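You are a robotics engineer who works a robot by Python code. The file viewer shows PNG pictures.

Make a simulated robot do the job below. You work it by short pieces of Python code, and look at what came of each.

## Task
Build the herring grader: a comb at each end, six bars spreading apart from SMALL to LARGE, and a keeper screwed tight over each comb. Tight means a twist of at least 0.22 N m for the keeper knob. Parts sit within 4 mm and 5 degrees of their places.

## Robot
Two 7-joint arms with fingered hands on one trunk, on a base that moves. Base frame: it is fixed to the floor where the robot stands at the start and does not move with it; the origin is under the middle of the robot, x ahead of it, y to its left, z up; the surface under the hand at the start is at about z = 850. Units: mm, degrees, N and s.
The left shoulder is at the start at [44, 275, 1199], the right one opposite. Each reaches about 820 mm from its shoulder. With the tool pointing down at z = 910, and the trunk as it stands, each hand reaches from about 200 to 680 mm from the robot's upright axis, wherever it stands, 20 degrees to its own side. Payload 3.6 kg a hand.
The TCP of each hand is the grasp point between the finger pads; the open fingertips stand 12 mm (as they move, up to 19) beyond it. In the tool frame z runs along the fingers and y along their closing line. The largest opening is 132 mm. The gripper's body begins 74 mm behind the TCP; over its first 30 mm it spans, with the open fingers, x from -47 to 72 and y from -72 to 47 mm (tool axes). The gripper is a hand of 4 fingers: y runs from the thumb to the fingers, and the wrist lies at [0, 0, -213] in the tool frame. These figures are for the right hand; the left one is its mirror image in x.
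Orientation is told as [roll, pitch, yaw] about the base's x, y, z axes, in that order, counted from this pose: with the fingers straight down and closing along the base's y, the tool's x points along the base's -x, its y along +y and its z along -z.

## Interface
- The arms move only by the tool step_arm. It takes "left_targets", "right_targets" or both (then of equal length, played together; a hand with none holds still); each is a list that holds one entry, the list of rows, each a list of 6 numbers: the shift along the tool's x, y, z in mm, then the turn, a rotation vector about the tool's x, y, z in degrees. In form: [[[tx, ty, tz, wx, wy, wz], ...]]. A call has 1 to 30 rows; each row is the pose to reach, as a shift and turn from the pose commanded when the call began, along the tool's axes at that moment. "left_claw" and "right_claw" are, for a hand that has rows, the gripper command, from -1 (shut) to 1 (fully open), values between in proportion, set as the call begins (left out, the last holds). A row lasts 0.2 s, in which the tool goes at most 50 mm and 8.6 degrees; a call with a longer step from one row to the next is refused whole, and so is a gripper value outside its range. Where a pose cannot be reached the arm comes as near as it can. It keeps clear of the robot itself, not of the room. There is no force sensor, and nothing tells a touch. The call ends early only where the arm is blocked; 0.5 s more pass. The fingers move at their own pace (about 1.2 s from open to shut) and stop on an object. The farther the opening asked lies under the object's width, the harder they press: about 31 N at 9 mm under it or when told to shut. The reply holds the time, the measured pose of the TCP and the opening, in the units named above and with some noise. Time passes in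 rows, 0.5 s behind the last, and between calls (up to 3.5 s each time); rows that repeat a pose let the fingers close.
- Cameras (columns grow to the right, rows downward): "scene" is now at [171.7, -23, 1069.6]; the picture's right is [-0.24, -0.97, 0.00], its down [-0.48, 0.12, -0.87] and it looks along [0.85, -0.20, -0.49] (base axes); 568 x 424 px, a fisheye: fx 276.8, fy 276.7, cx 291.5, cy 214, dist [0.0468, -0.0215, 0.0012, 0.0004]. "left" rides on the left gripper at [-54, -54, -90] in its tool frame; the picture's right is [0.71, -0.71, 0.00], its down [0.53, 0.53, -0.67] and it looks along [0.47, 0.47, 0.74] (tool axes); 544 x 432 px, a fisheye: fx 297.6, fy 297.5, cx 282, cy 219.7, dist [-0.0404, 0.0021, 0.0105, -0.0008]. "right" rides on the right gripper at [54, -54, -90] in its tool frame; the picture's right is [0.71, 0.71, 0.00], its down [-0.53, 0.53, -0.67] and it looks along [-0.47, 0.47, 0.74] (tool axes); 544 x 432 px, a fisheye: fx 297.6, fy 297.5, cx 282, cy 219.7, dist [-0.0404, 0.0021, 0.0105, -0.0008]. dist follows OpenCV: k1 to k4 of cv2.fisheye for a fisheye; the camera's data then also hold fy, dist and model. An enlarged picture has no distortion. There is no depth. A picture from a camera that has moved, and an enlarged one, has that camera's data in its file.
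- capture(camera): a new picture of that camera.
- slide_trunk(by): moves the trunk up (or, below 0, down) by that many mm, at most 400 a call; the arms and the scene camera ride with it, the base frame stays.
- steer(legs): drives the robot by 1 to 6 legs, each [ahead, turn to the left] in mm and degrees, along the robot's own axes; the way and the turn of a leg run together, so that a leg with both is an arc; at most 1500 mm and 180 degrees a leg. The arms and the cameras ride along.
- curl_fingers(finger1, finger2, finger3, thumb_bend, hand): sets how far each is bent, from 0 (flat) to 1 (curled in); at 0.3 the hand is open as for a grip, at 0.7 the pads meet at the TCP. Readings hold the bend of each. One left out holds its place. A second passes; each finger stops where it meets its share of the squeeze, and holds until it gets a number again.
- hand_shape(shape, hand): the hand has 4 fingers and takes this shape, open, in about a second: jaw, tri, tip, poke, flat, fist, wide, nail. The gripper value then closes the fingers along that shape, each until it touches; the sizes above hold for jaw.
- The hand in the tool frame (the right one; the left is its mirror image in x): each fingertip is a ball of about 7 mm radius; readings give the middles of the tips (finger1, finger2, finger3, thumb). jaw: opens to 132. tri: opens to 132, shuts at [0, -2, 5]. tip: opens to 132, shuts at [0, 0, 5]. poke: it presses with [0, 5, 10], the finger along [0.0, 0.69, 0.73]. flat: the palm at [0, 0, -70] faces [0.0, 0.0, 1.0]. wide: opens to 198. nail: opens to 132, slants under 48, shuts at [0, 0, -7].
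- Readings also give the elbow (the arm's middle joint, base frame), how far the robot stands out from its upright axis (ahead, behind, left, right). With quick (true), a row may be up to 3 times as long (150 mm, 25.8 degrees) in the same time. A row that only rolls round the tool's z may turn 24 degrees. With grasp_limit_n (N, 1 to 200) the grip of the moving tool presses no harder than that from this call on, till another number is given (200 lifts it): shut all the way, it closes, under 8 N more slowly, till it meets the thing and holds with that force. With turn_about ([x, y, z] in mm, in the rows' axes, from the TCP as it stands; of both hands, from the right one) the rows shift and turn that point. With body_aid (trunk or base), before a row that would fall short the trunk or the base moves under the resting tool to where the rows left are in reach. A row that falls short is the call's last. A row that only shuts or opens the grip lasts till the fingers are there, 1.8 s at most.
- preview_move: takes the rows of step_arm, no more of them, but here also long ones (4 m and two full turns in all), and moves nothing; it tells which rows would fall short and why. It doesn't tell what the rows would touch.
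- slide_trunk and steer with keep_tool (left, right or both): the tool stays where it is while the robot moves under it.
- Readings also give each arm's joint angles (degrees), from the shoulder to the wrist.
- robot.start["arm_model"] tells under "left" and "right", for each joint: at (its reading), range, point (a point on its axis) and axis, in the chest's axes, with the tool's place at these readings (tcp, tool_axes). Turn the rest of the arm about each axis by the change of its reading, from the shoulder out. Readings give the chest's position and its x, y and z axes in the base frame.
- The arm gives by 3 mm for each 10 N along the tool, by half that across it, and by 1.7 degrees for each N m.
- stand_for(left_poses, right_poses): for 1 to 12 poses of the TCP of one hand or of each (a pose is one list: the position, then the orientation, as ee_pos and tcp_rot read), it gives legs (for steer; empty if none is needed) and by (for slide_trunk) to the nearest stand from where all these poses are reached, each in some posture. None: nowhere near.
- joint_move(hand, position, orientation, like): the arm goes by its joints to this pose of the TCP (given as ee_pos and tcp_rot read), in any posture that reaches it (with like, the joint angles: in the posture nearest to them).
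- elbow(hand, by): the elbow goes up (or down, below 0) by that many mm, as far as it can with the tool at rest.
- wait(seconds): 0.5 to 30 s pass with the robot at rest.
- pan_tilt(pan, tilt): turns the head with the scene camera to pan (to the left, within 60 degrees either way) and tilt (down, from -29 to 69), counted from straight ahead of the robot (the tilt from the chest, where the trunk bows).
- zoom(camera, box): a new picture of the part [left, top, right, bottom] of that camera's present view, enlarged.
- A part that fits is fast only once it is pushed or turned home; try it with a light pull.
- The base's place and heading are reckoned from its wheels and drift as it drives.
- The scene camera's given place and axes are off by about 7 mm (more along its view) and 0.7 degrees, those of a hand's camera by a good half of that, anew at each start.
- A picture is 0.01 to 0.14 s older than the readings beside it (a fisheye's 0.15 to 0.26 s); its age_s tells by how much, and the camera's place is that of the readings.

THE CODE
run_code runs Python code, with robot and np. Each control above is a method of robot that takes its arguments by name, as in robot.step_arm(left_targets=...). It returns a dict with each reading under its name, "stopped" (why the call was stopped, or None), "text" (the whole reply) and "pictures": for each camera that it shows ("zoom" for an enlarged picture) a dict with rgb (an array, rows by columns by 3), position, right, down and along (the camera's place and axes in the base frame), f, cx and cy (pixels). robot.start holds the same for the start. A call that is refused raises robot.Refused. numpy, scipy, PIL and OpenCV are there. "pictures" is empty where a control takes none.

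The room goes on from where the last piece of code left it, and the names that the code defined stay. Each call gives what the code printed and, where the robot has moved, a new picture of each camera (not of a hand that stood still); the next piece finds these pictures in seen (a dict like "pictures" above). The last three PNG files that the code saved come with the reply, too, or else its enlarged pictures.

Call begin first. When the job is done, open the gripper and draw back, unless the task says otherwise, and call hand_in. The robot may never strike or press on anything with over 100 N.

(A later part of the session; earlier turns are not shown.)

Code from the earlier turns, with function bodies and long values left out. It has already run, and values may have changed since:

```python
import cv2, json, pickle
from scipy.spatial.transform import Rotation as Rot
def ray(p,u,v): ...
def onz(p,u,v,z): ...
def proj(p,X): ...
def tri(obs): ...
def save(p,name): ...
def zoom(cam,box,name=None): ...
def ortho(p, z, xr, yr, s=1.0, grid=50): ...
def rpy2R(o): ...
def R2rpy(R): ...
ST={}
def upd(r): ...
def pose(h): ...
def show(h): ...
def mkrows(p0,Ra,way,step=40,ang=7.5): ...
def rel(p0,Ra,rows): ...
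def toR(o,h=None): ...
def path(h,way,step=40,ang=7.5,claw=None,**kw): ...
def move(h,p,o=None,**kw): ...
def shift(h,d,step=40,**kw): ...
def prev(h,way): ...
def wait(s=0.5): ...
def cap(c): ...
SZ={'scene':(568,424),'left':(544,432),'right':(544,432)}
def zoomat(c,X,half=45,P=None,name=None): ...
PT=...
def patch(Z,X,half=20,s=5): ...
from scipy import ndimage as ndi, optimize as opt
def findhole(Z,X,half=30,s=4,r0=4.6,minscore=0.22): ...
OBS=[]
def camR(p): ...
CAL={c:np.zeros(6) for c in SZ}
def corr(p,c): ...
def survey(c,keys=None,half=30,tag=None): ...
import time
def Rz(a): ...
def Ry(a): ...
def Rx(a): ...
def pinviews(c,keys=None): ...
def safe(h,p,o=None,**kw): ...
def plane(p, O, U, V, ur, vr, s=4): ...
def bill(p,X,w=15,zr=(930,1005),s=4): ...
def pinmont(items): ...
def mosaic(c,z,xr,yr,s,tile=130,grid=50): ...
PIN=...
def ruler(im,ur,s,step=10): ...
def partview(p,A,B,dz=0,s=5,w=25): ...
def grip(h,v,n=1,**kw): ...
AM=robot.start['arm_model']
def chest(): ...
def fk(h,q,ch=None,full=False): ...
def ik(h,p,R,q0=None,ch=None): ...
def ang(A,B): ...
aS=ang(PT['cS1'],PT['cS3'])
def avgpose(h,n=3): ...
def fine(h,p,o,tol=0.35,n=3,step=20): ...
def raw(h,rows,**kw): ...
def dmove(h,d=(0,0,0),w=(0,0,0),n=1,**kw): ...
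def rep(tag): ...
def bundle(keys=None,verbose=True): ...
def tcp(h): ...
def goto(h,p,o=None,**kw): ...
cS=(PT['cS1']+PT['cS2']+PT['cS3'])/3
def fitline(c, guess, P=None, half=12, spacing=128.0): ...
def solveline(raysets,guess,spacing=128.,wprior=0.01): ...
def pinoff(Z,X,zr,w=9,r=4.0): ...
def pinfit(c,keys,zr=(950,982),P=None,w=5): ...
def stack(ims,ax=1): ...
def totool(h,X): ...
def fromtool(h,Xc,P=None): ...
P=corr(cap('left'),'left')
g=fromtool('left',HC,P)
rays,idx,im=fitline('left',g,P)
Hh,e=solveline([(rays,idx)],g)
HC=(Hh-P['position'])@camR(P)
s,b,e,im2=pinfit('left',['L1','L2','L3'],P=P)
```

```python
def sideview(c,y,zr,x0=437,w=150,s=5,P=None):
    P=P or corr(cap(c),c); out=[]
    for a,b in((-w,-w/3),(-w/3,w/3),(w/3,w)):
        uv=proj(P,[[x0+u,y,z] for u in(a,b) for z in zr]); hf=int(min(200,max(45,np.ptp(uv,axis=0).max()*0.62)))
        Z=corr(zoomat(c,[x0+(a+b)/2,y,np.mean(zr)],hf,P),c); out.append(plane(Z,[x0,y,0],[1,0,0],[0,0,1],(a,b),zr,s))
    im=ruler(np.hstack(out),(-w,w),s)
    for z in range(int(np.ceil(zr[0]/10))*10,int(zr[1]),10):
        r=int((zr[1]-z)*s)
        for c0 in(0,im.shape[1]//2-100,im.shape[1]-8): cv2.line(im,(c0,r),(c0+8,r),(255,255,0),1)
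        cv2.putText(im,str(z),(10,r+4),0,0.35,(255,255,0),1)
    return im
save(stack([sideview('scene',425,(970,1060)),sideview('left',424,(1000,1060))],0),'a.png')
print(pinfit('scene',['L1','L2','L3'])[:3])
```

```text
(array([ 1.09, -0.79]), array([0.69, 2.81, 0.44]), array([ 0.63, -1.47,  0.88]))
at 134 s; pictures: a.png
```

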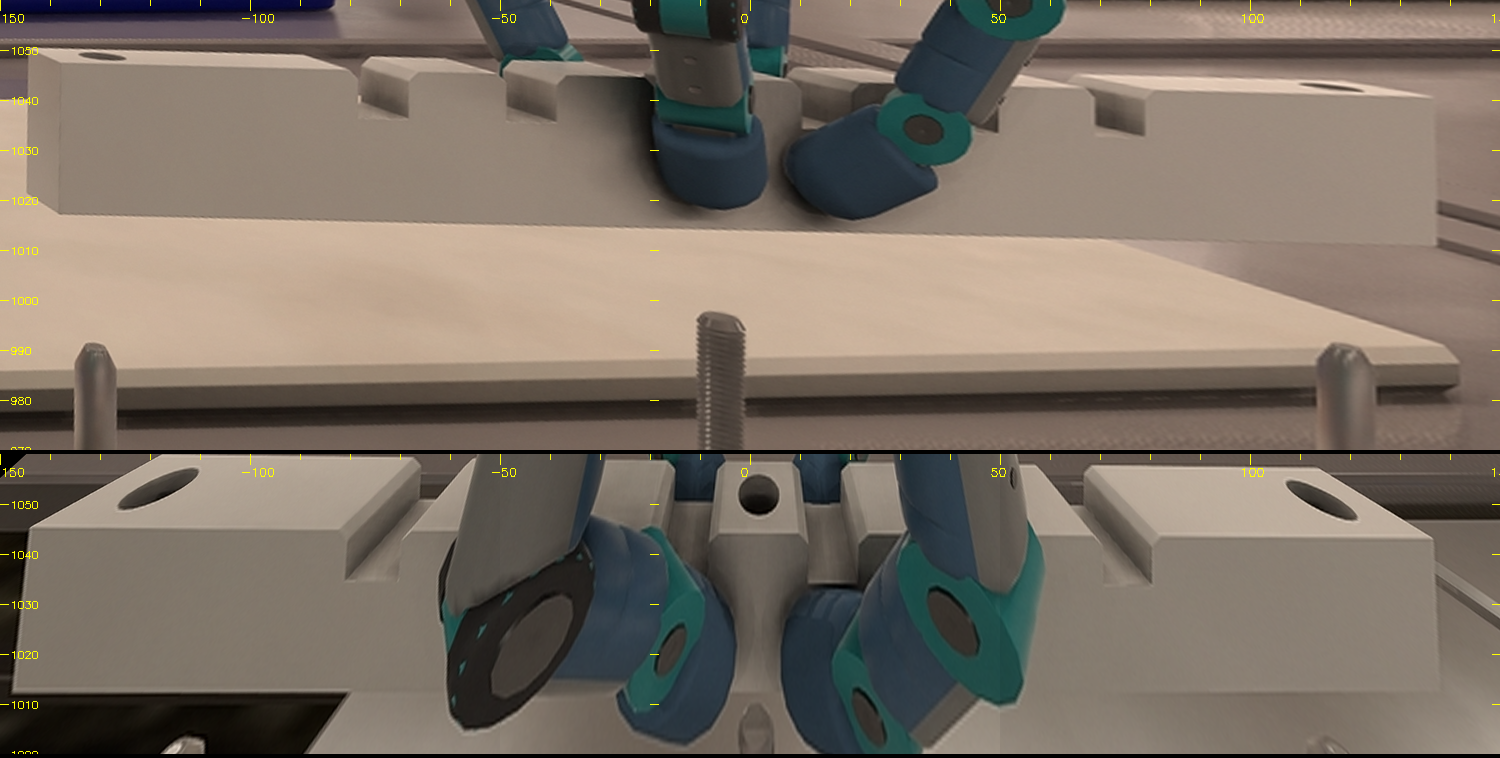

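```python
def rollfit(c,Hh,height,P,us=((-135,-85),(85,135)),rng=3.0):
    u=(Hh[2]-Hh[0])/np.linalg.norm(Hh[2]-Hh[0]); v=np.cross([0,0,1],u); v/=np.linalg.norm(v); w=np.cross(u,v)
    sg=np.sign((P['position']-Hh[1])@v); rs=np.arange(-rng,rng+.01,0.05)*30/height; sc=np.zeros(len(rs)); ims=[]
    for a,b in us:
        Z=corr(zoomat(c,Hh[1]+u*(a+b)/2+v*sg*8-w*height,55,P),c); g=cv2.GaussianBlur(Z['rgb'].astype(np.float32),(0,0),1.0)
        t=np.linspace(a,b,60); prof=[]
        for r in rs:
            Rr=Rot.from_rotvec(u*np.radians(r)); E=Hh[1]+np.outer(t,u)+Rr.apply(v*sg*8-w*height); uv=proj(Z,E)
            prof.append(np.stack([ndi.map_coordinates(g[...,k],[uv[:,1],uv[:,0]],order=1,mode='nearest') for k in range(3)],-1))
        gr=np.linalg.norm(np.gradient(np.array(prof),axis=0),axis=2); s1=np.sqrt(gr).mean(1); sc+=s1; ims.append((Z,t))
    r=rs[ndi.gaussian_filter1d(sc,2).argmax()]; Rr=Rot.from_rotvec(u*np.radians(r)); out=[]
    for Z,t in ims:
        im=Z['rgb'].copy()
        for q in proj(Z,Hh[1]+np.outer(t[::6],u)+Rr.apply(v*sg*8-w*height)): cv2.circle(im,(int(round(q[0])),int(round(q[1]))),2,(0,255,0),-1)
        out.append(cv2.resize(im,(300,300)))
    return r,np.stack([u,Rr.apply(v),Rr.apply(w)],1),np.hstack(out)
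def measure(h,pins,height,zr=(950,980),roll=True):
    global HC
    P=corr(cap(h),h); g=fromtool(h,HC,P); rays,idx,im=fitline(h,g,P); Hh,e=solveline([(rays,idx)],g); 
    if len(idx)==3: HC=(Hh-P['position'])@camR(P)
    ims=[im]
    if roll: r,Rp,im3=rollfit(h,Hh,height,P); ims.append(im3)
    else:
        u=(Hh[2]-Hh[0])/256; v=np.cross([0,0,1],u); v/=np.linalg.norm(v); Rp=np.stack([u,v,np.cross(u,v)],1); r=0
    s,b,e2,im2=pinfit(h,pins,zr,P=P)
    B=Hh-Rp[:,2]*height; T=np.array([PIN[k] for k in pins],float); T[:,:2]+=s
    if np.linalg.norm(B[0]-T[0])>150: B=B[::-1]
    print('found',idx,'roll',round(r,2),'pin shift',s,e2); print('bottom holes minus pin tips',(B-T).round(2).tolist())
    return dict(H=Hh,Rp=Rp,B=B,T=T,P=P,im=stack([stack(ims,0),im2]))
def correct(h,M,ztarget,lateral=True,step=8,rot=True):
    # rigid move: part level and in line with pins; bottom middle hole over the stud at ztarget
    Rp=M['Rp']; ut=(M['T'][2]-M['T'][0]); ut[2]=0; ut/=np.linalg.norm(ut); ut*=np.sign(ut@Rp[:,0])
    Rt=np.stack([ut,np.cross([0,0,1],ut),[0,0,1]],1); dR=Rot.from_matrix(Rt@Rp.T) if rot else Rot.identity()
    p,R=pose(h); off=np.array([54 if h=='right' else -54,-54,-90.]); pt=M['P']['position']-camR(M['P'])@CAL[h][:3]-R@off
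    B=M['B'][1]; tgt=np.r_[M['T'][1][:2],ztarget]; newp=tgt+dR.apply(pt-B); d=newp-pt; w=dR.as_rotvec(degrees=True)
    print('move',d,'turn',w); n=int(max(1,np.ceil(np.linalg.norm(d)/step)))
    dmove(h,d,w,n=n); wait(0.5)
M=measure('left',['L1','L2','L3'],30); correct('left',M,1002)
M=measure('left',['L1','L2','L3'],30); save(M['im'],'a.png')
```

```text
found [0, 1, 2] roll -1.85 pin shift [ 0.86 -2.23] [ 0.15 -0.16  0.14]
bottom holes minus pin tips [[-0.15, -3.08, 30.04], [-0.24, -0.35, 20.06], [-0.33, 2.38, 22.08]]
move [ -0.3   -0.24 -12.04] turn [ 1.87 -1.76 -1.25]
found [0, 1, 2] roll -0.0 pin shift [-0.8  -2.25] [ 0.01 -0.01  0.01]
bottom holes minus pin tips [[-0.43, 0.23, 12.69], [-0.43, 0.17, 6.89], [-0.43, 0.1, 13.08]]
at 135 s; pictures: scene, left, a.png
```

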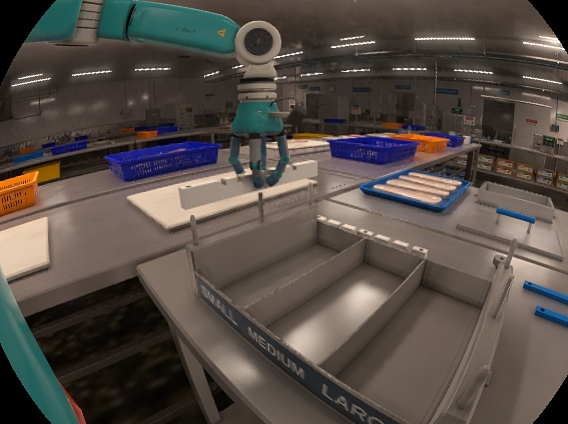

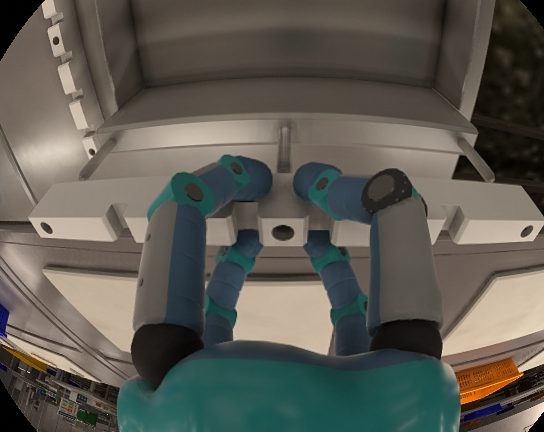

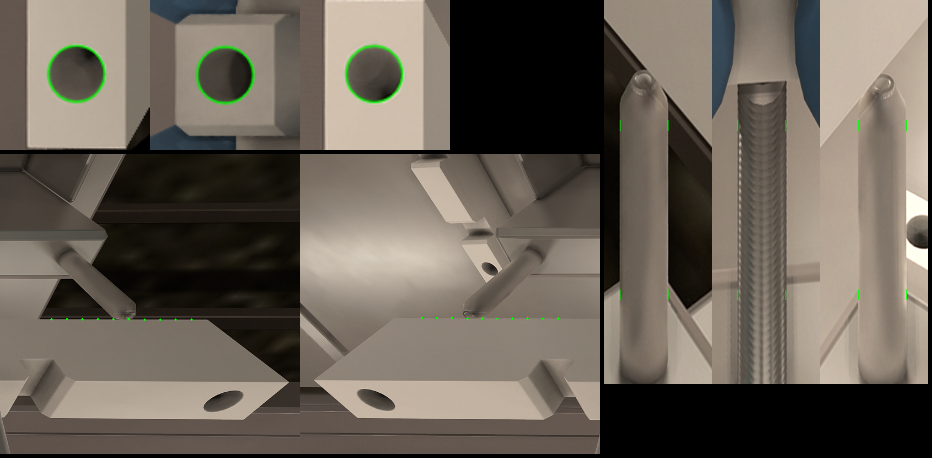

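```python
HC0=HC.copy()
dmove('left',[0.4,-0.1,-18],n=9); wait(0.5); show('left')
M=measure('left',['L1','L2','L3'],30,zr=(947,965)); print(HC-HC0)
save(stack([M['im'],sideview('scene',425,(935,1030),s=3)],0),'a.png')
```

```text
left [437.3, 433.1, 1000.2] [2.5, -0.1, -45.9] w 23.0 bend [0.65, 0.64, 0.65, 0.63] q [85.6, 86.2, -95.0, 104.4, -82.2, 70.7, -102.6] elb [184.1, 546.5, 1301.7] t 138.0
found [0, 1, 2] roll 0.1 pin shift [-0.37 -1.81] [-0.01  0.01 -0.01]
bottom holes minus pin tips [[0.32, -0.19, -6.25], [0.32, -0.29, -12.02], [0.32, -0.39, -5.79]]
[[ 0.03 -0.2   0.02]
 [ 0.02 -0.04 -0.04]
 [ 0.02  0.11 -0.09]]
at 138 s; pictures: scene, left, a.png
```

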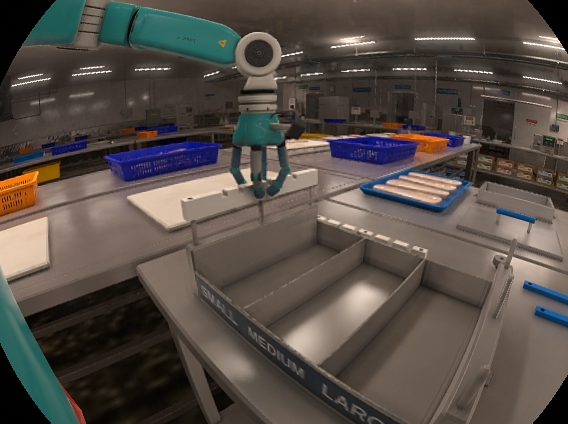

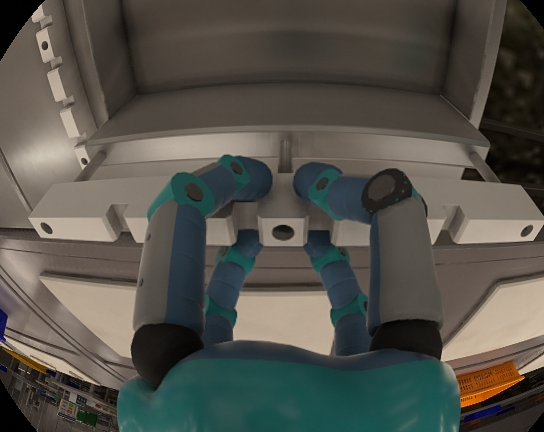

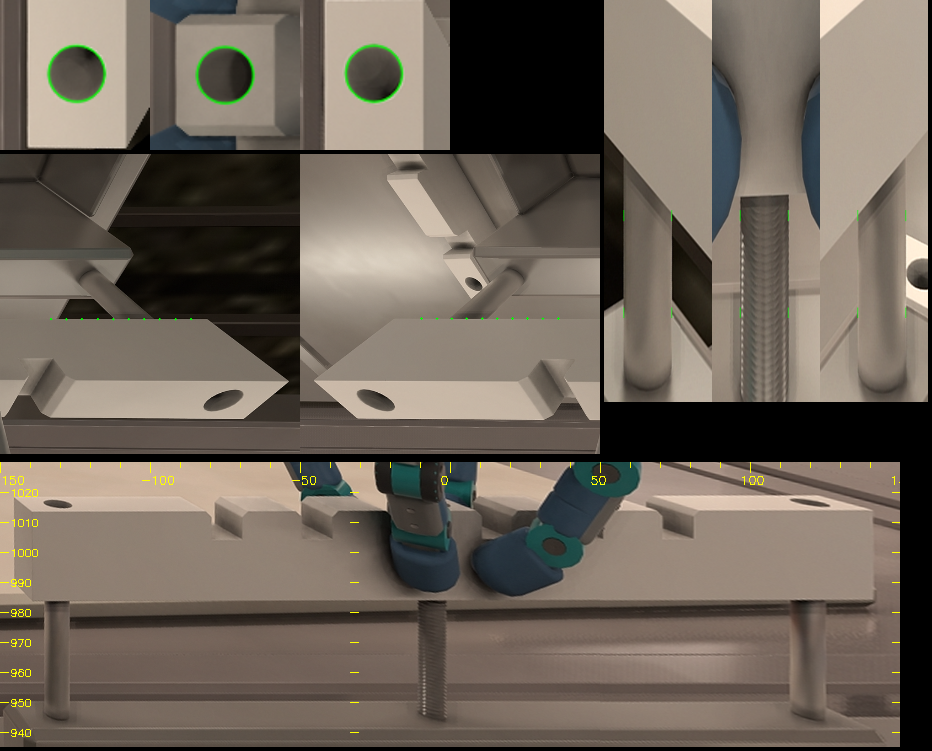

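```python
dmove('left',[0,0,-24],n=8); wait(0.5); show('left')
dmove('left',[0,0,-16.5],n=8); wait(0.5); show('left'); print(ST['left_fingertips'])
save(sideview('scene',425,(925,1010),s=5),'a.png')
```

```text
left [437.7, 432.3, 976.2] [2.6, -0.1, -45.9] w 22.2 bend [0.65, 0.64, 0.65, 0.63] q [82.9, 84.9, -95.7, 104.0, -84.1, 67.7, -101.9] elb [189.6, 549.0, 1293.8] t 140.6
left [437.6, 432.4, 959.7] [2.6, -0.1, -45.9] w 22.2 bend [0.65, 0.64, 0.65, 0.63] q [83.4, 83.6, -98.8, 103.4, -84.5, 64.9, -101.6] elb [193.2, 547.2, 1290.6] t 143.2
[[-16.0, -0.7, 4.7], [-0.6, 16.6, 4.8], [15.7, 0.0, 5.1], [0.1, -16.1, 4.2]]
at 143 s; pictures: scene, left, a.png
```

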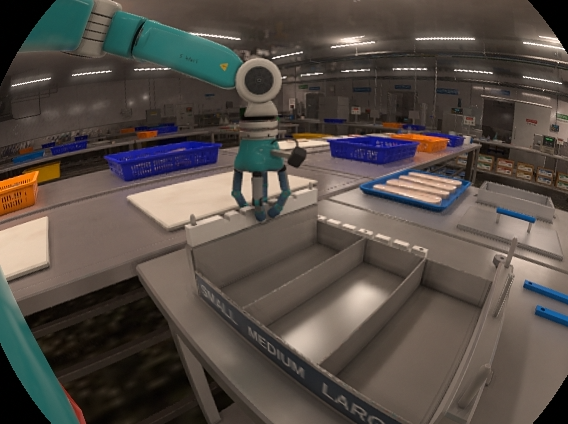

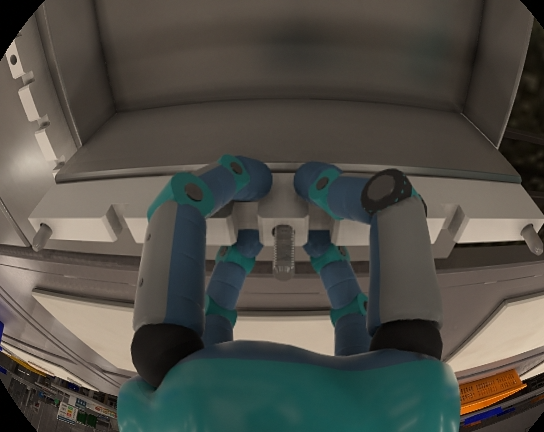

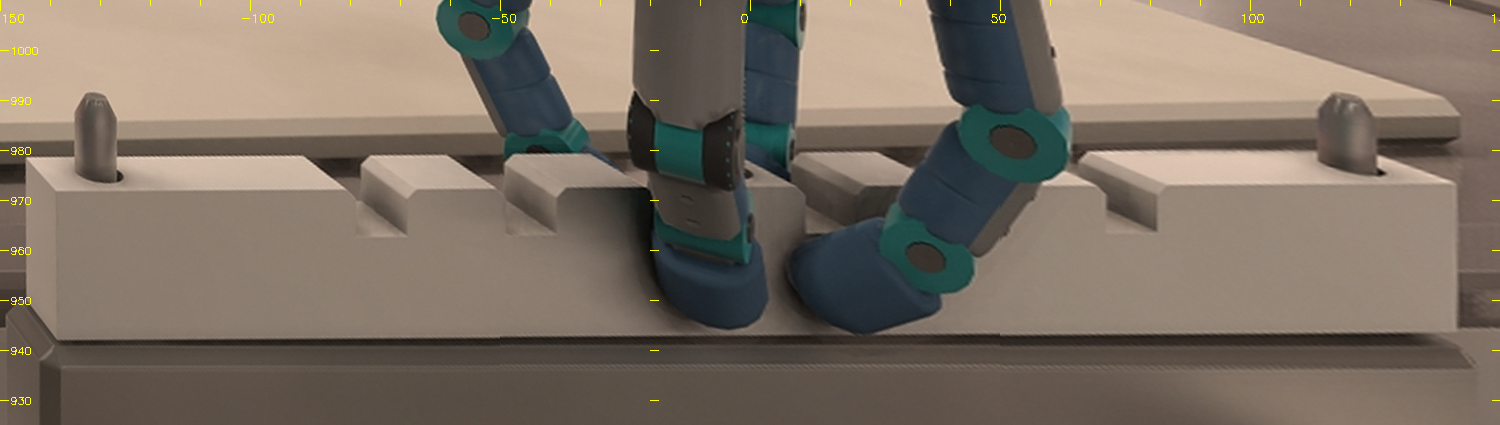

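```python
dmove('left',[0,0,-1.5],n=1)
grip('left',-0.1); wait(0.5); show('left')
dmove('left',[0,0,90],n=5); wait(0.5); show('left')
save(sideview('scene',425,(925,1010),s=5),'a.png')
print(ang(PT['cL1'],PT['cL3']))
```

```text
left [436.2, 433.3, 957.1] [2.6, -0.1, -46.1] w 61.4 bend [0.52, 0.52, 0.52, 0.51] q [83.1, 83.6, -98.9, 103.4, -84.7, 64.7, -101.5] elb [194.4, 547.4, 1290.5] t 145.8
left [438.3, 431.5, 1048.8] [2.6, -0.1, -46.1] w 61.4 bend [0.52, 0.52, 0.52, 0.51] q [90.8, 88.0, -93.1, 104.0, -78.6, 77.1, -103.9] elb [173.4, 548.7, 1316.9] t 147.9
91.9633932876726
at 148 s; pictures: scene, left, a.png
```

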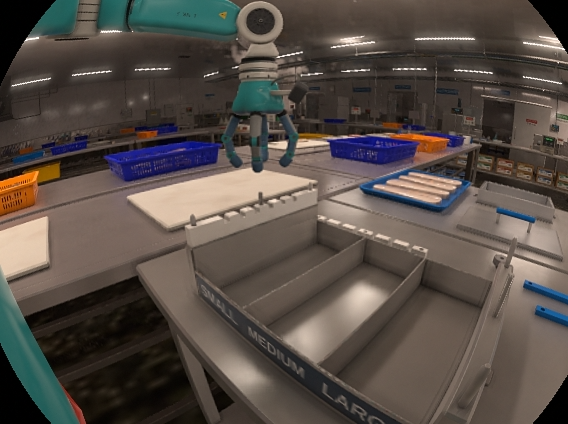

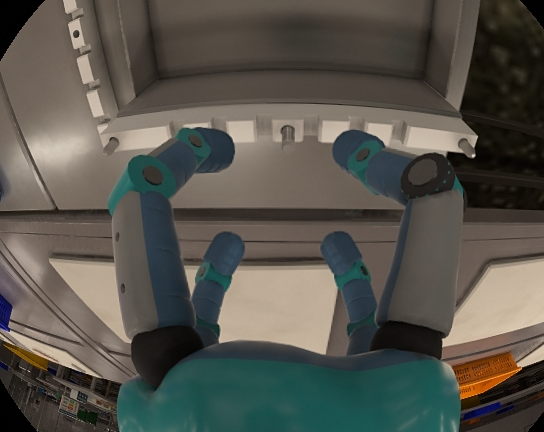

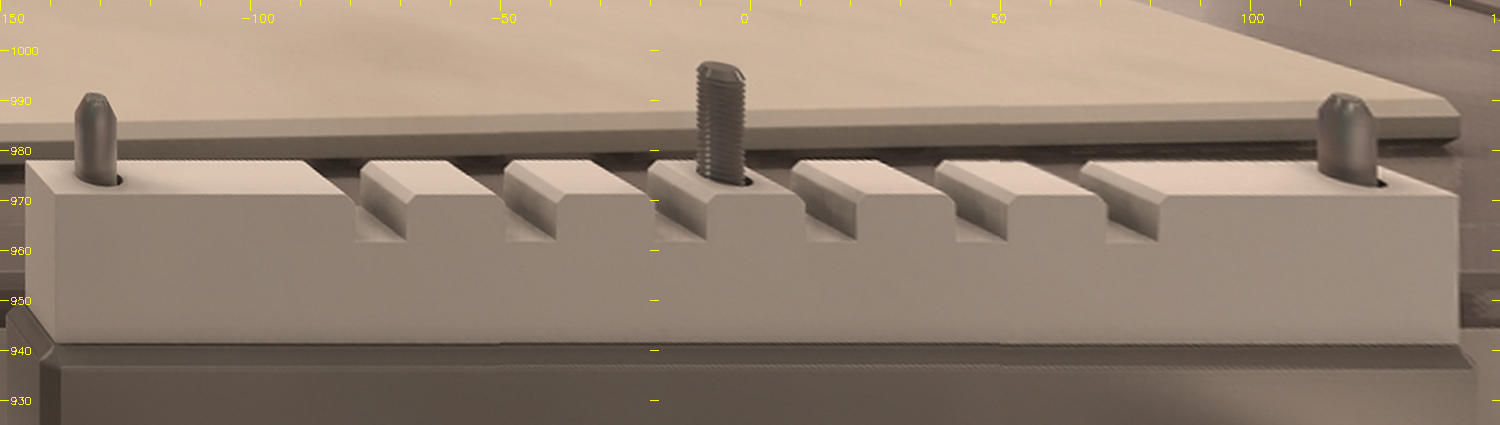

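```python
upd(robot.slide_trunk(by=-10)) if False else None
cL=(PT['cL1']+PT['cL2']+PT['cL3'])/3; aL=ang(PT['cL1'],PT['cL3'])-90
for t in (4,6,8,10):
    RL=Rz(aL)@Ry(-t)@rpy2R([0,0,45]); tz=RL[:,2]; pL=np.r_[cL[:2],865]-tz*5
    print(t,pL,prev('left',[([560,380,1060],[0,0,0]),(pL+[0,0,100],RL),(pL,RL)]).split('\n')[0],ik('left',pL,RL))
print(ST['chest position'])
```

```text
4 [646.84 342.25 869.99] left hand would fall short: row 3 (row 3: the arm is stretched; short by 23.0 mm and 0.0 degrees; the last pose is in reach with the trunk moved by -50.0 mm; with body_aid the robot looks for a place from which the rows are in reach) (array([ 75.41,  24.28, -90.29,  11.13, -73.27,  68.63, -43.38]), np.float64(3.9614047035974163), np.float64(1.5403954189624411))
6 [646.66 342.25 869.97] every row is in reach (array([ 75.31,  24.3 , -90.45,  11.14, -73.03,  67.68, -43.45]), np.float64(0.9420905145819567), np.float64(0.3641807870759575))
8 [646.49 342.24 869.95] every row is in reach (array([ 75.66,  31.26, -92.92,  25.69, -74.08,  63.29, -35.59]), np.float64(0.0009100445718049322), np.float64(0.0003314480798886283))
10 [646.32 342.23 869.92] every row is in reach (array([ 75.93,  35.11, -94.29,  33.85, -75.59,  59.6 , -30.82]), np.float64(0.00046684651736880403), np.float64(0.00016834704431393775))
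[2.7, -0.0, 1214.1]
at 148 s; pictures: scene
```

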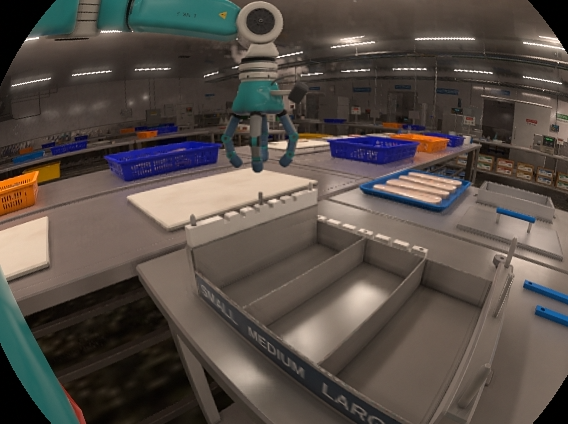

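```python
RL=Rz(aL)@Ry(-8)@rpy2R([0,0,45]); pL=np.r_[cL[:2],865]-RL[:,2]*5
robot.pan_tilt(pan=25,tilt=25)
path('left',[([540,370,1060],[0,0,0]),(pL+[0,0,170],RL)],claw=-0.15)
goto('left',pL+[0,0,60],RL,step=20); wait(0.6); show('left')
P=corr(cap('left'),'left'); g=np.array([PT['cL1'],PT['cL2'],PT['cL3']]); rays,idx,im=fitline('left',g,P); print(idx)
if len(idx)==3:
    Hh,e=solveline([(rays,idx)],g); print(Hh-g)
save(stack([ortho(P,895,(520,720),(200,500),3),im],0),'a.png')
```

```text
left [647.3, 342.5, 929.7] [-5.6, -5.6, 47.2] w 55.5 bend [0.53, 0.53, 0.53, 0.53] q [82.9, 40.2, -97.4, 40.8, -72.1, 65.4, -28.5] elb [337.6, 379.4, 1216.7] t 154.8
[0, 1, 2]
[[1.39 0.2  0.6 ]
 [1.38 0.25 0.8 ]
 [1.35 0.33 1.1 ]]
at 155 s; pictures: scene, left, a.png
```

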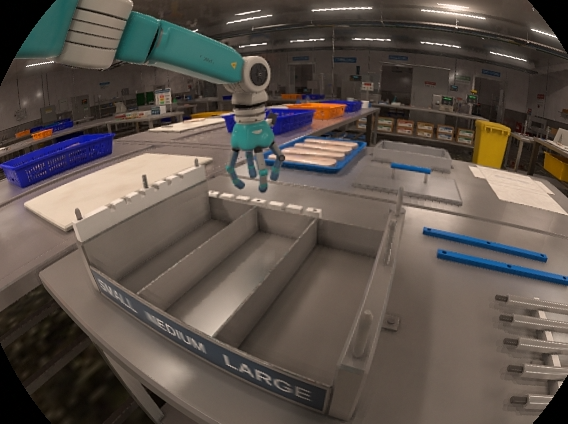

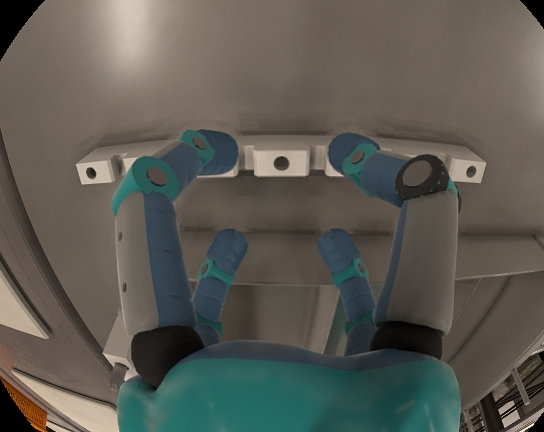

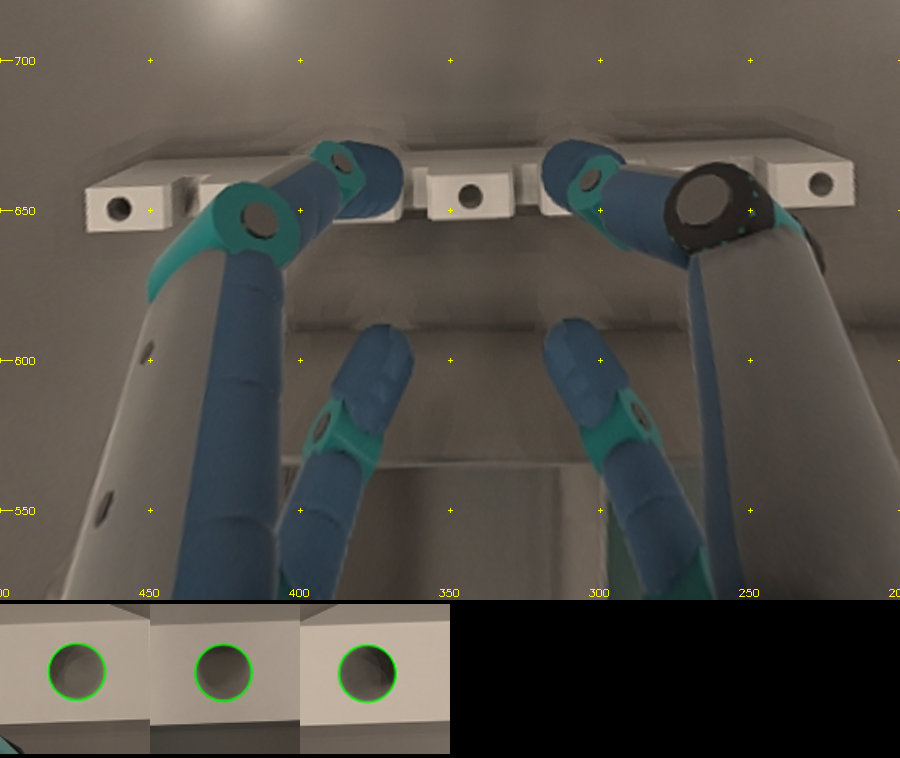

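```python
dmove('left',[0,0,-59],n=6); wait(0.5); show('left')
grip('left',-1); wait(0.5); show('left'); print(ST['left_fingertips'])
dmove('left',[0,0,24],n=3); wait(0.5); show('left')
g=np.array([PT['cL1'],PT['cL2'],PT['cL3']])+[0,0,25]
P=corr(cap('left'),'left'); rays,idx,im=fitline('left',g,P); Hh,e=solveline([(rays,idx)],g); print(idx,Hh,e); HC=(Hh-P['position'])@camR(P)
r,Rp,im3=rollfit('left',Hh,30,P,us=((-135,-85),(85,135)),rng=9); print(r)
save(stack([im,im3],0),'a.png')
```

```text
left [645.0, 341.9, 869.6] [-5.6, -5.6, 47.2] w 55.5 bend [0.53, 0.53, 0.53, 0.53] q [76.8, 33.6, -96.5, 30.4, -71.8, 62.0, -33.4] elb [344.2, 358.4, 1175.2] t 156.9
left [644.9, 342.0, 869.5] [-5.5, -5.7, 47.2] w 23.8 bend [0.65, 0.64, 0.64, 0.63] q [76.8, 33.5, -96.5, 30.4, -71.9, 62.0, -33.3] elb [344.2, 358.4, 1175.2] t 159.1
[[-17.0, 0.1, 4.1], [0.1, 16.6, 5.3], [16.5, -0.5, 4.6], [-0.4, -15.9, 5.0]]
left [646.1, 342.8, 893.2] [-5.6, -5.6, 47.2] w 23.8 bend [0.65, 0.64, 0.64, 0.63] q [79.2, 36.6, -96.8, 35.3, -72.3, 63.2, -30.9] elb [339.0, 369.7, 1192.2] t 160.6
[0, 1, 2] [[648.64 215.12 906.5 ]
 [644.31 343.04 905.81]
 [639.98 470.97 905.12]] 0.025005716938309774
-7.199999999999974
at 161 s; pictures: scene, left, a.png
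```

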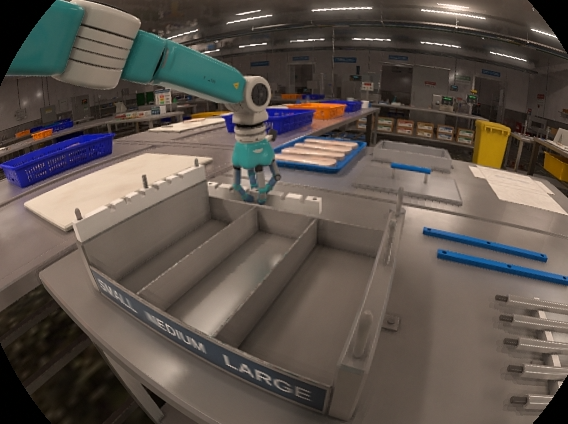

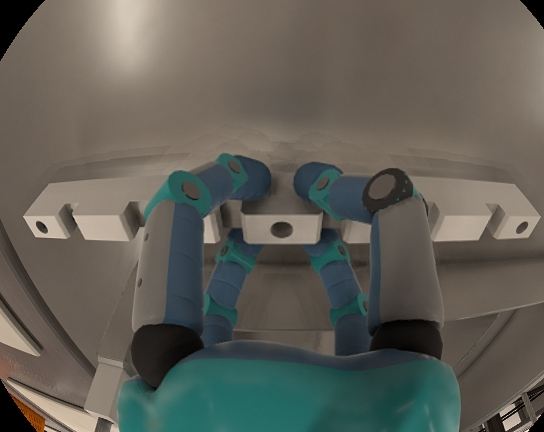

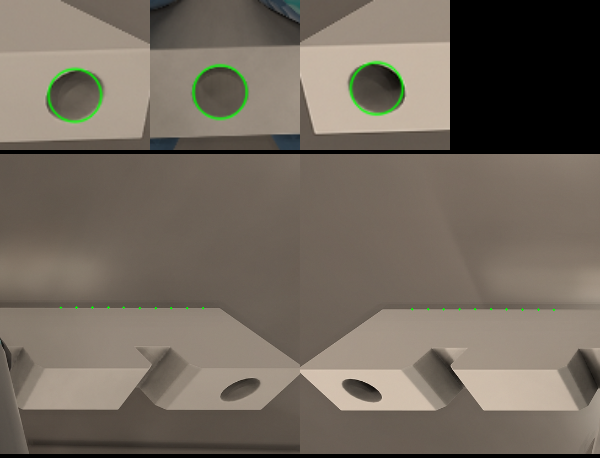

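```python
robot.pan_tilt(pan=0,tilt=25)
way=[([640,342,1065],RL),([520,230,1065],[0,0,0]),([437,53,1065],[0,0,-45]),([437,53,1032],[0,0,-45])]
print(prev('left',way).split('\n')[0])
path('left',way,step=28,ang=6); wait(0.7); show('left')
M=measure('left',['R1','R2','R3'],30); save(M['im'],'a.png')
```

```text
every row is in reach
left [437.2, 54.3, 1032.1] [0.3, -0.2, -44.9] w 23.7 bend [0.65, 0.65, 0.65, 0.63] q [101.5, 34.5, -90.2, 94.3, -76.0, 75.5, -57.8] elb [342.7, 317.7, 1312.2] t 168.1
found [0, 1, 2] roll 0.3 pin shift [ 0.25 -1.04] [ 0.07 -0.08  0.07]
bottom holes minus pin tips [[0.41, -1.24, 28.6], [0.51, -0.28, 21.5], [0.5, 0.68, 26.4]]
at 168 s; pictures: scene, left, a.png
```

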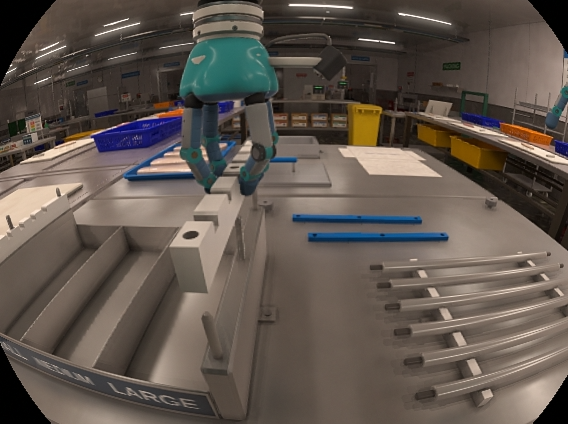

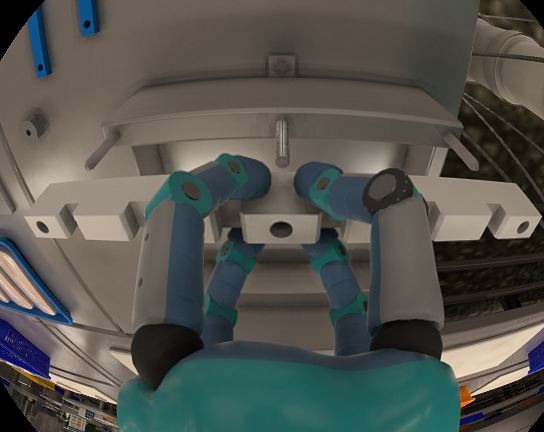

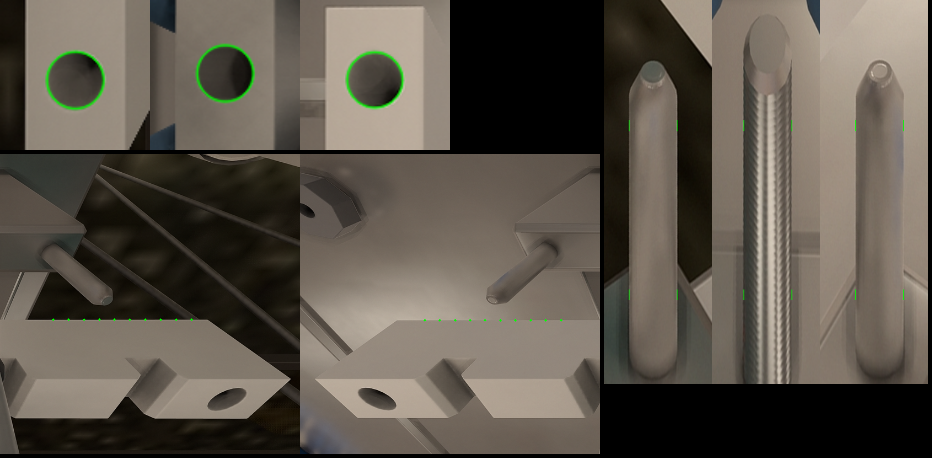

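```python
correct('left',M,1001)
M=measure('left',['R1','R2','R3'],30); E=(M['B']-M['T'])
HC0=HC.copy()
if np.abs(E[1,:2]).max()<0.8 and np.abs(E[:,:2]).max()<1.3:
    dmove('left',[-E[1,0],-E[1,1],-18],n=9); wait(0.5); show('left')
    M=measure('left',['R1','R2','R3'],30,zr=(947,965)); print(HC-HC0)
save(M['im'],'a.png')
```

```text
move [ -0.66   0.38 -14.51] turn [-0.3  -0.49 -0.43]
found [0, 1, 2] roll -0.1 pin shift [ 0.07 -0.89] [ 0.1  -0.11  0.1 ]
bottom holes minus pin tips [[-0.51, 0.33, 12.27], [-0.41, 0.34, 6.16], [-0.41, 0.35, 12.05]]
left [435.3, 53.0, 1000.2] [0.3, -0.6, -45.4] w 23.2 bend [0.64, 0.65, 0.65, 0.63] q [98.6, 33.4, -91.9, 95.1, -79.7, 72.3, -56.8] elb [347.8, 319.7, 1292.6] t 172.3
found [0, 1, 2] roll 0.1 pin shift [-0.43 -0.89] [ 0.09 -0.09  0.09]
bottom holes minus pin tips [[-0.65, -0.41, -6.19], [-0.55, -0.33, -12.08], [-0.55, -0.25, -5.96]]
[[-0.   -0.3  -0.09]
 [ 0.   -0.14 -0.08]
 [ 0.    0.02 -0.08]]
at 172 s; pictures: scene, left, a.png
```

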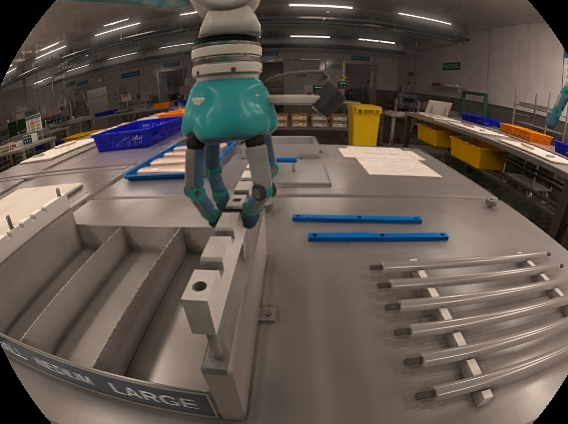

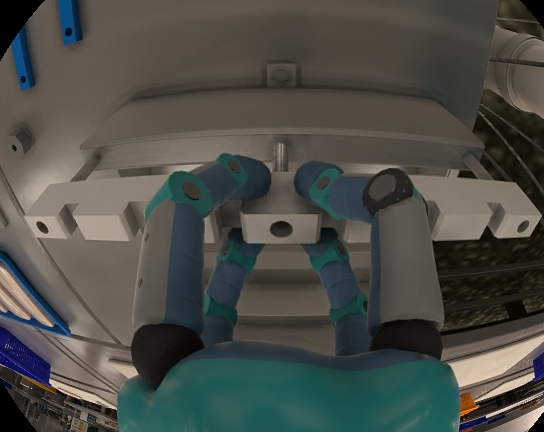

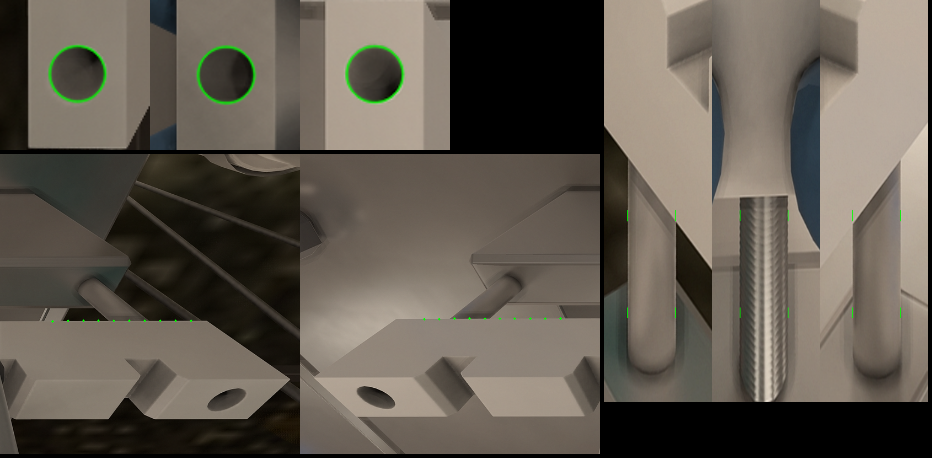

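```python
dmove('left',[0.7,0.3,-24],n=8); wait(0.5); show('left')
dmove('left',[0,0,-17.5],n=8); wait(0.5); show('left')
grip('left',-0.1); wait(0.5)
dmove('left',[0,0,90],n=5); wait(0.5); show('left')
save(sideview('left',45,(925,1000),s=5),'a.png')
```

```text
left [436.2, 52.8, 976.0] [0.3, -0.6, -45.4] w 23.6 bend [0.64, 0.65, 0.65, 0.63] q [96.4, 32.2, -93.3, 94.4, -81.9, 70.5, -56.5] elb [347.3, 318.3, 1281.6] t 174.9
left [436.6, 53.3, 960.1] [0.2, -0.6, -45.4] w 23.6 bend [0.64, 0.65, 0.65, 0.63] q [95.8, 31.3, -95.1, 93.8, -82.7, 68.5, -56.4] elb [350.1, 314.7, 1277.7] t 177.5
left [436.0, 52.5, 1048.3] [0.3, -0.6, -45.4] w 58.6 bend [0.52, 0.52, 0.52, 0.52] q [102.8, 35.6, -89.1, 94.9, -75.0, 76.5, -58.4] elb [339.9, 322.9, 1322.3] t 181.3
at 181 s; pictures: scene, left, a.png
```

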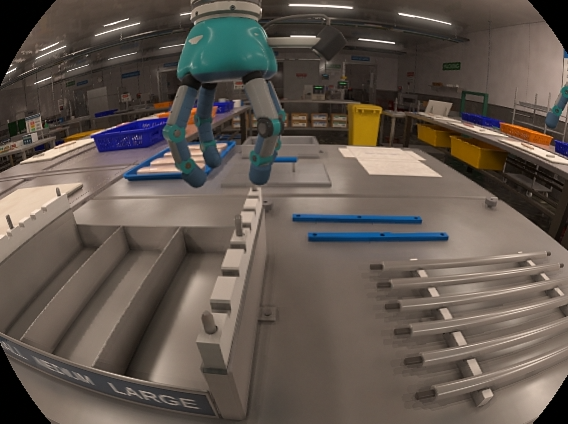

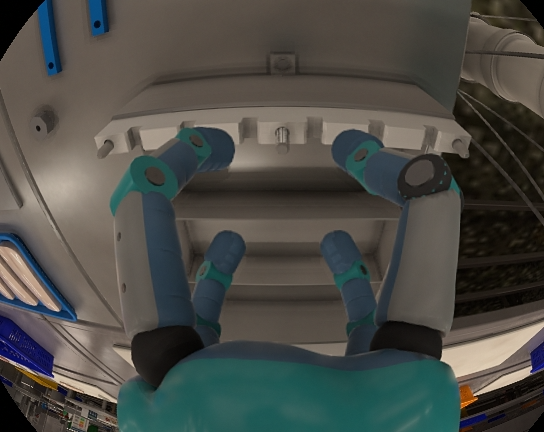

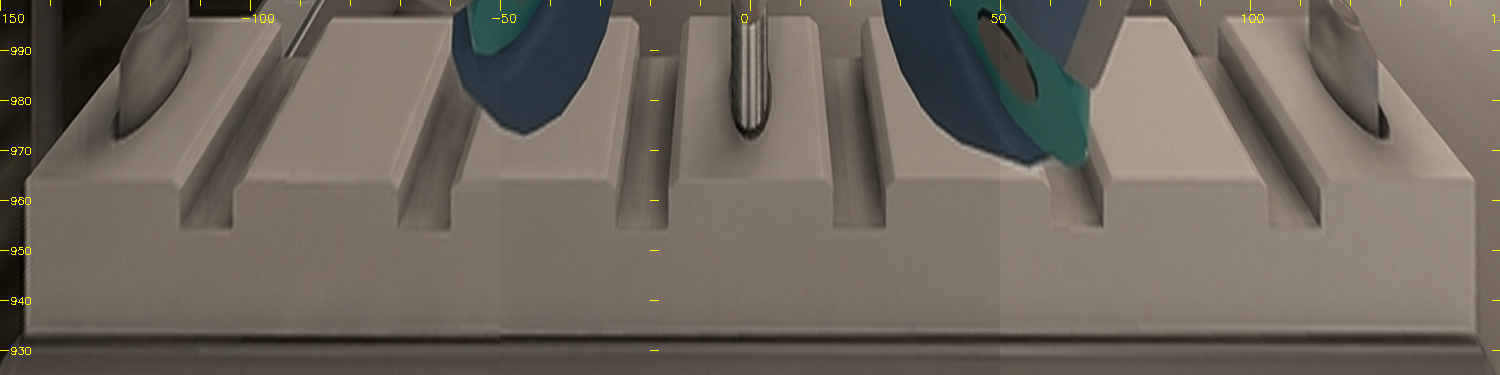

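```python
safe('left',[330,280,1150],[0,0,-45])
def stance(cx,cy,th,z): return (np.array([cx,cy,z])+Rz(th)@np.array([3,0,0]),Rz(th)@Ry(0.8))
def chain(h,ch,way,q0):
    q=np.array(q0,float); worst=0; qs=[]
    for p,R in way:
        q,e1,e2=ik(h,np.array(p,float),R,q,ch); worst=max(worst,e1+e2); qs.append(q)
    qs=np.array(qs); rg=np.array(AM[h]['range']); mg=np.minimum(qs-rg[:,0],rg[:,1]-qs).min(0)
    return worst,mg,qs
t0=time.time()
for th,cx,cy in [(40,-60,0),(50,-60,0),(60,-60,0),(70,-60,0),(70,-60,-80),(90,-60,-120),(50,-60,60)]:
  for z in (1280,):
    for yaw in (-45,135):
        R=rpy2R([0,0,yaw]); ch=stance(cx,cy,th,z)
        q0=np.array([84,50,-70,100,94,-90,-15-(yaw-th)])
        if abs(q0[6])>170: q0[6]-=360*np.sign(q0[6])
        way=[([480,0,1050],R),([514,-317,1050],R),([514,-317,876],R),([302,-317,876],R),([302,-317,1050],R),([450,-150,1050],R),([480,0,1050],R),([527,243,1050],R),([527,243,970],R),([347,243,970],R),([347,243,1050],R)]
        w,mg,qs=chain('right',ch,way,q0); print(th,cx,cy,z,yaw,round(w,1),mg.round(0),'q7',qs[:,6].min().round(),qs[:,6].max().round())
print(time.time()-t0)
```

```text
40 -60 0 1280 -45 30.2 [ 86.   2.  39.   2.  50.  28. 101.] q7 -18.0 71.0
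40 -60 0 1280 135 41.2 [71.  2. 18.  2. 54. 36.  2.] q7 -170.0 -107.0
50 -60 0 1280 -45 150.6 [ 2.  2.  3.  2.  2. 44. 99.] q7 -73.0 71.0
50 -60 0 1280 135 32.7 [43.  2. 46.  2. 48. 16.  2.] q7 -170.0 74.0
60 -60 0 1280 -45 16.3 [66.  2.  2.  2.  2. 26. 90.] q7 -61.0 82.0
60 -60 0 1280 135 31.1 [ 2.  2. 22.  2. 58. 26.  2.] q7 -170.0 -87.0
70 -60 0 1280 -45 46.5 [ 2.  2.  2.  2.  2. 57.  2.] q7 -68.0 170.0
70 -60 0 1280 135 28.6 [61.  2.  2.  4. 58. 26.  2.] q7 -170.0 88.0
70 -60 -80 1280 -45 95.0 [ 2.  2.  2.  2.  2. 53.  2.] q7 -57.0 170.0
70 -60 -80 1280 135 36.8 [72.  2.  2.  2. 62. 26.  2.] q7 -170.0 82.0
90 -60 -120 1280 -45 27.3 [36.  2.  2.  2.  2. 36. 83.] q7 -59.0 89.0
90 -60 -120 1280 135 28.8 [36.  2.  2.  2. 45. 37.  2.] q7 -170.0 -91.0
50 -60 60 1280 -45 110.4 [  2.   2.   4.   2.  16.  49. 100.] q7 -52.0 72.0
50 -60 60 1280 135 35.5 [39.  2.  2.  3. 56. 24.  2.] q7 -170.0 -101.0
8.373456239700317
at 183 s; pictures: scene, left
```

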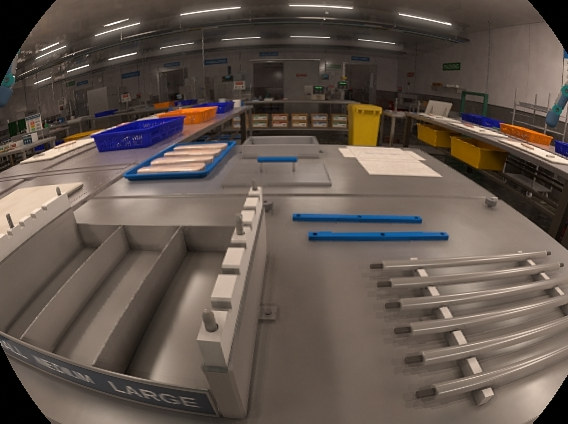

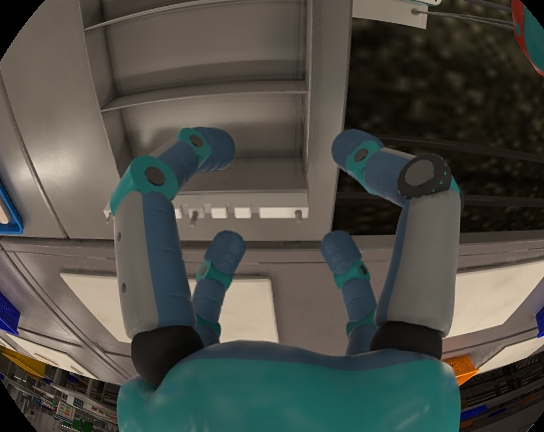

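```python
def rod(a,t):
    K=np.array([[0,-a[2],a[1]],[a[2],0,-a[0]],[-a[1],a[0],0]]); return np.eye(3)+np.sin(t)*K+(1-np.cos(t))*K@K
AMn={h:dict(ax=[np.array(a)/np.linalg.norm(a) for a in AM[h]['axis']],pt=np.array(AM[h]['point']),at=np.array(AM[h]['at']),tcp=np.array(AM[h]['tcp']),ta=Rot.from_matrix(np.array(AM[h]['tool_axes']).T).as_matrix(),rg=np.array(AM[h]['range'])) for h in AM}
def fkj(h,q,ch):
    m=AMn[h]; R=ch[1].copy(); t=ch[0].copy(); pts=[];axs=[]
    for i in range(7):
        pts.append(R@m['pt'][i]+t); axs.append(R@m['ax'][i]); Ri=rod(m['ax'][i],np.radians(q[i]-m['at'][i])); t=t+R@(m['pt'][i]-Ri@m['pt'][i]); R=R@Ri
    P=R@m['tcp']+t; axs=np.array(axs); pts=np.array(pts)
    return P,R@m['ta'],np.vstack([np.cross(axs,P-pts).T,axs.T*200]),pts
def track(h,ch,way,q0,first=40):
    q=np.array(q0,float); rg=AMn[h]['rg']; mid=rg.mean(1); hw=(rg[:,1]-rg[:,0])/2; out=[]; errs=[]
    rows=[(np.array(way[0][0],float),way[0][1])]*first+mkrows(np.array(way[0][0],float),way[0][1],way[1:],step=30,ang=6)
    for p,R in rows:
        for it in range(4):
            P,RR,J,pts=fkj(h,q,ch); e=np.r_[p-P,Rot.from_matrix(R@RR.T).as_rotvec()*200]; n=np.linalg.norm(e)
            if n>60: e*=60/n
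            Ji=J.T@np.linalg.inv(J@J.T+25*np.eye(6)); u=(q-mid)/hw; g=-(0.05*u+0.6*u**7)/hw*100*0.2*(it<2)
            q=np.clip(q+np.degrees(Ji@e+(np.eye(7)-Ji@J)@np.clip(g,-0.1,0.1)),rg[:,0],rg[:,1])
        out.append(q.copy()); errs.append(n)
    out=np.array(out[first-1:]); errs=np.array(errs[first-1:])
    return errs.max(),np.minimum(out-rg[:,0],rg[:,1]-out).min(0),out
t0=time.time()
for th,cx,cy in [(45,-50,0),(50,-50,40),(60,-50,0),(60,-50,50),(70,-50,0),(70,-50,-50),(90,-50,-120)]:
  for z in (1220,1320):
    for yaw in (-45,):
        R=rpy2R([0,0,yaw]); ch=stance(cx,cy,th,z)
        q0=np.array([70,80,-60,100,94,-90,30])
        way=[([480,0,1030],R),([514,-317,1030],R),([514,-317,876],R),([302,-317,876],R),([302,-317,1000],R),([450,-150,1030],R),([480,0,1030],R),([527,243,1030],R),([527,243,970],R),([347,243,970],R),([347,243,1030],R)]
        w,mg,qs=track('right',ch,way,q0); print(th,cx,cy,z,yaw,round(w,1),mg.round(0),'q7',qs[:,6].min().round(),qs[:,6].max().round())
print(time.time()-t0)
```

```text
45 -50 0 1220 -45 282.2 [ 5.  0. 22.  0. 49. 32.  0.] q7 -16.0 172.0
45 -50 0 1320 -45 349.6 [ 0.  0. 57.  0. 52. 41.  0.] q7 -12.0 172.0
50 -50 40 1220 -45 212.9 [ 7.  0.  0.  0. 41. 40.  0.] q7 -31.0 172.0
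50 -50 40 1320 -45 238.5 [ 0.  0.  0.  0.  0. 49. 96.] q7 -70.0 76.0
60 -50 0 1220 -45 182.5 [ 7.  0. 17.  0. 33. 50.  0.] q7 -41.0 172.0
60 -50 0 1320 -45 229.4 [ 0.  0.  0.  0.  0. 58. 94.] q7 -71.0 78.0
60 -50 50 1220 -45 136.4 [ 0.  0.  0.  0.  8. 56. 93.] q7 -77.0 79.0
60 -50 50 1320 -45 304.8 [ 0.  0.  0.  2.  4. 68. 84.] q7 -70.0 88.0
70 -50 0 1220 -45 212.5 [12.  0.  0.  0. 15. 58.  0.] q7 -61.0 172.0
70 -50 0 1320 -45 328.2 [ 0.  0.  0.  0. 13. 51. 82.] q7 -51.0 90.0
70 -50 -50 1220 -45 157.7 [ 7.  0.  0.  0. 23. 55.  0.] q7 -45.0 172.0
70 -50 -50 1320 -45 239.7 [ 0.  0.  0.  0.  0. 58. 95.] q7 -44.0 77.0
90 -50 -120 1220 -45 327.0 [11.  0.  0.  0.  0. 36.  0.] q7 -73.0 172.0
90 -50 -120 1320 -45 120.0 [ 0.  0. 19.  0. 21. 45. 91.] q7 -22.0 81.0
2.1484296321868896
at 183 s; pictures: none, as the robot has not moved
```

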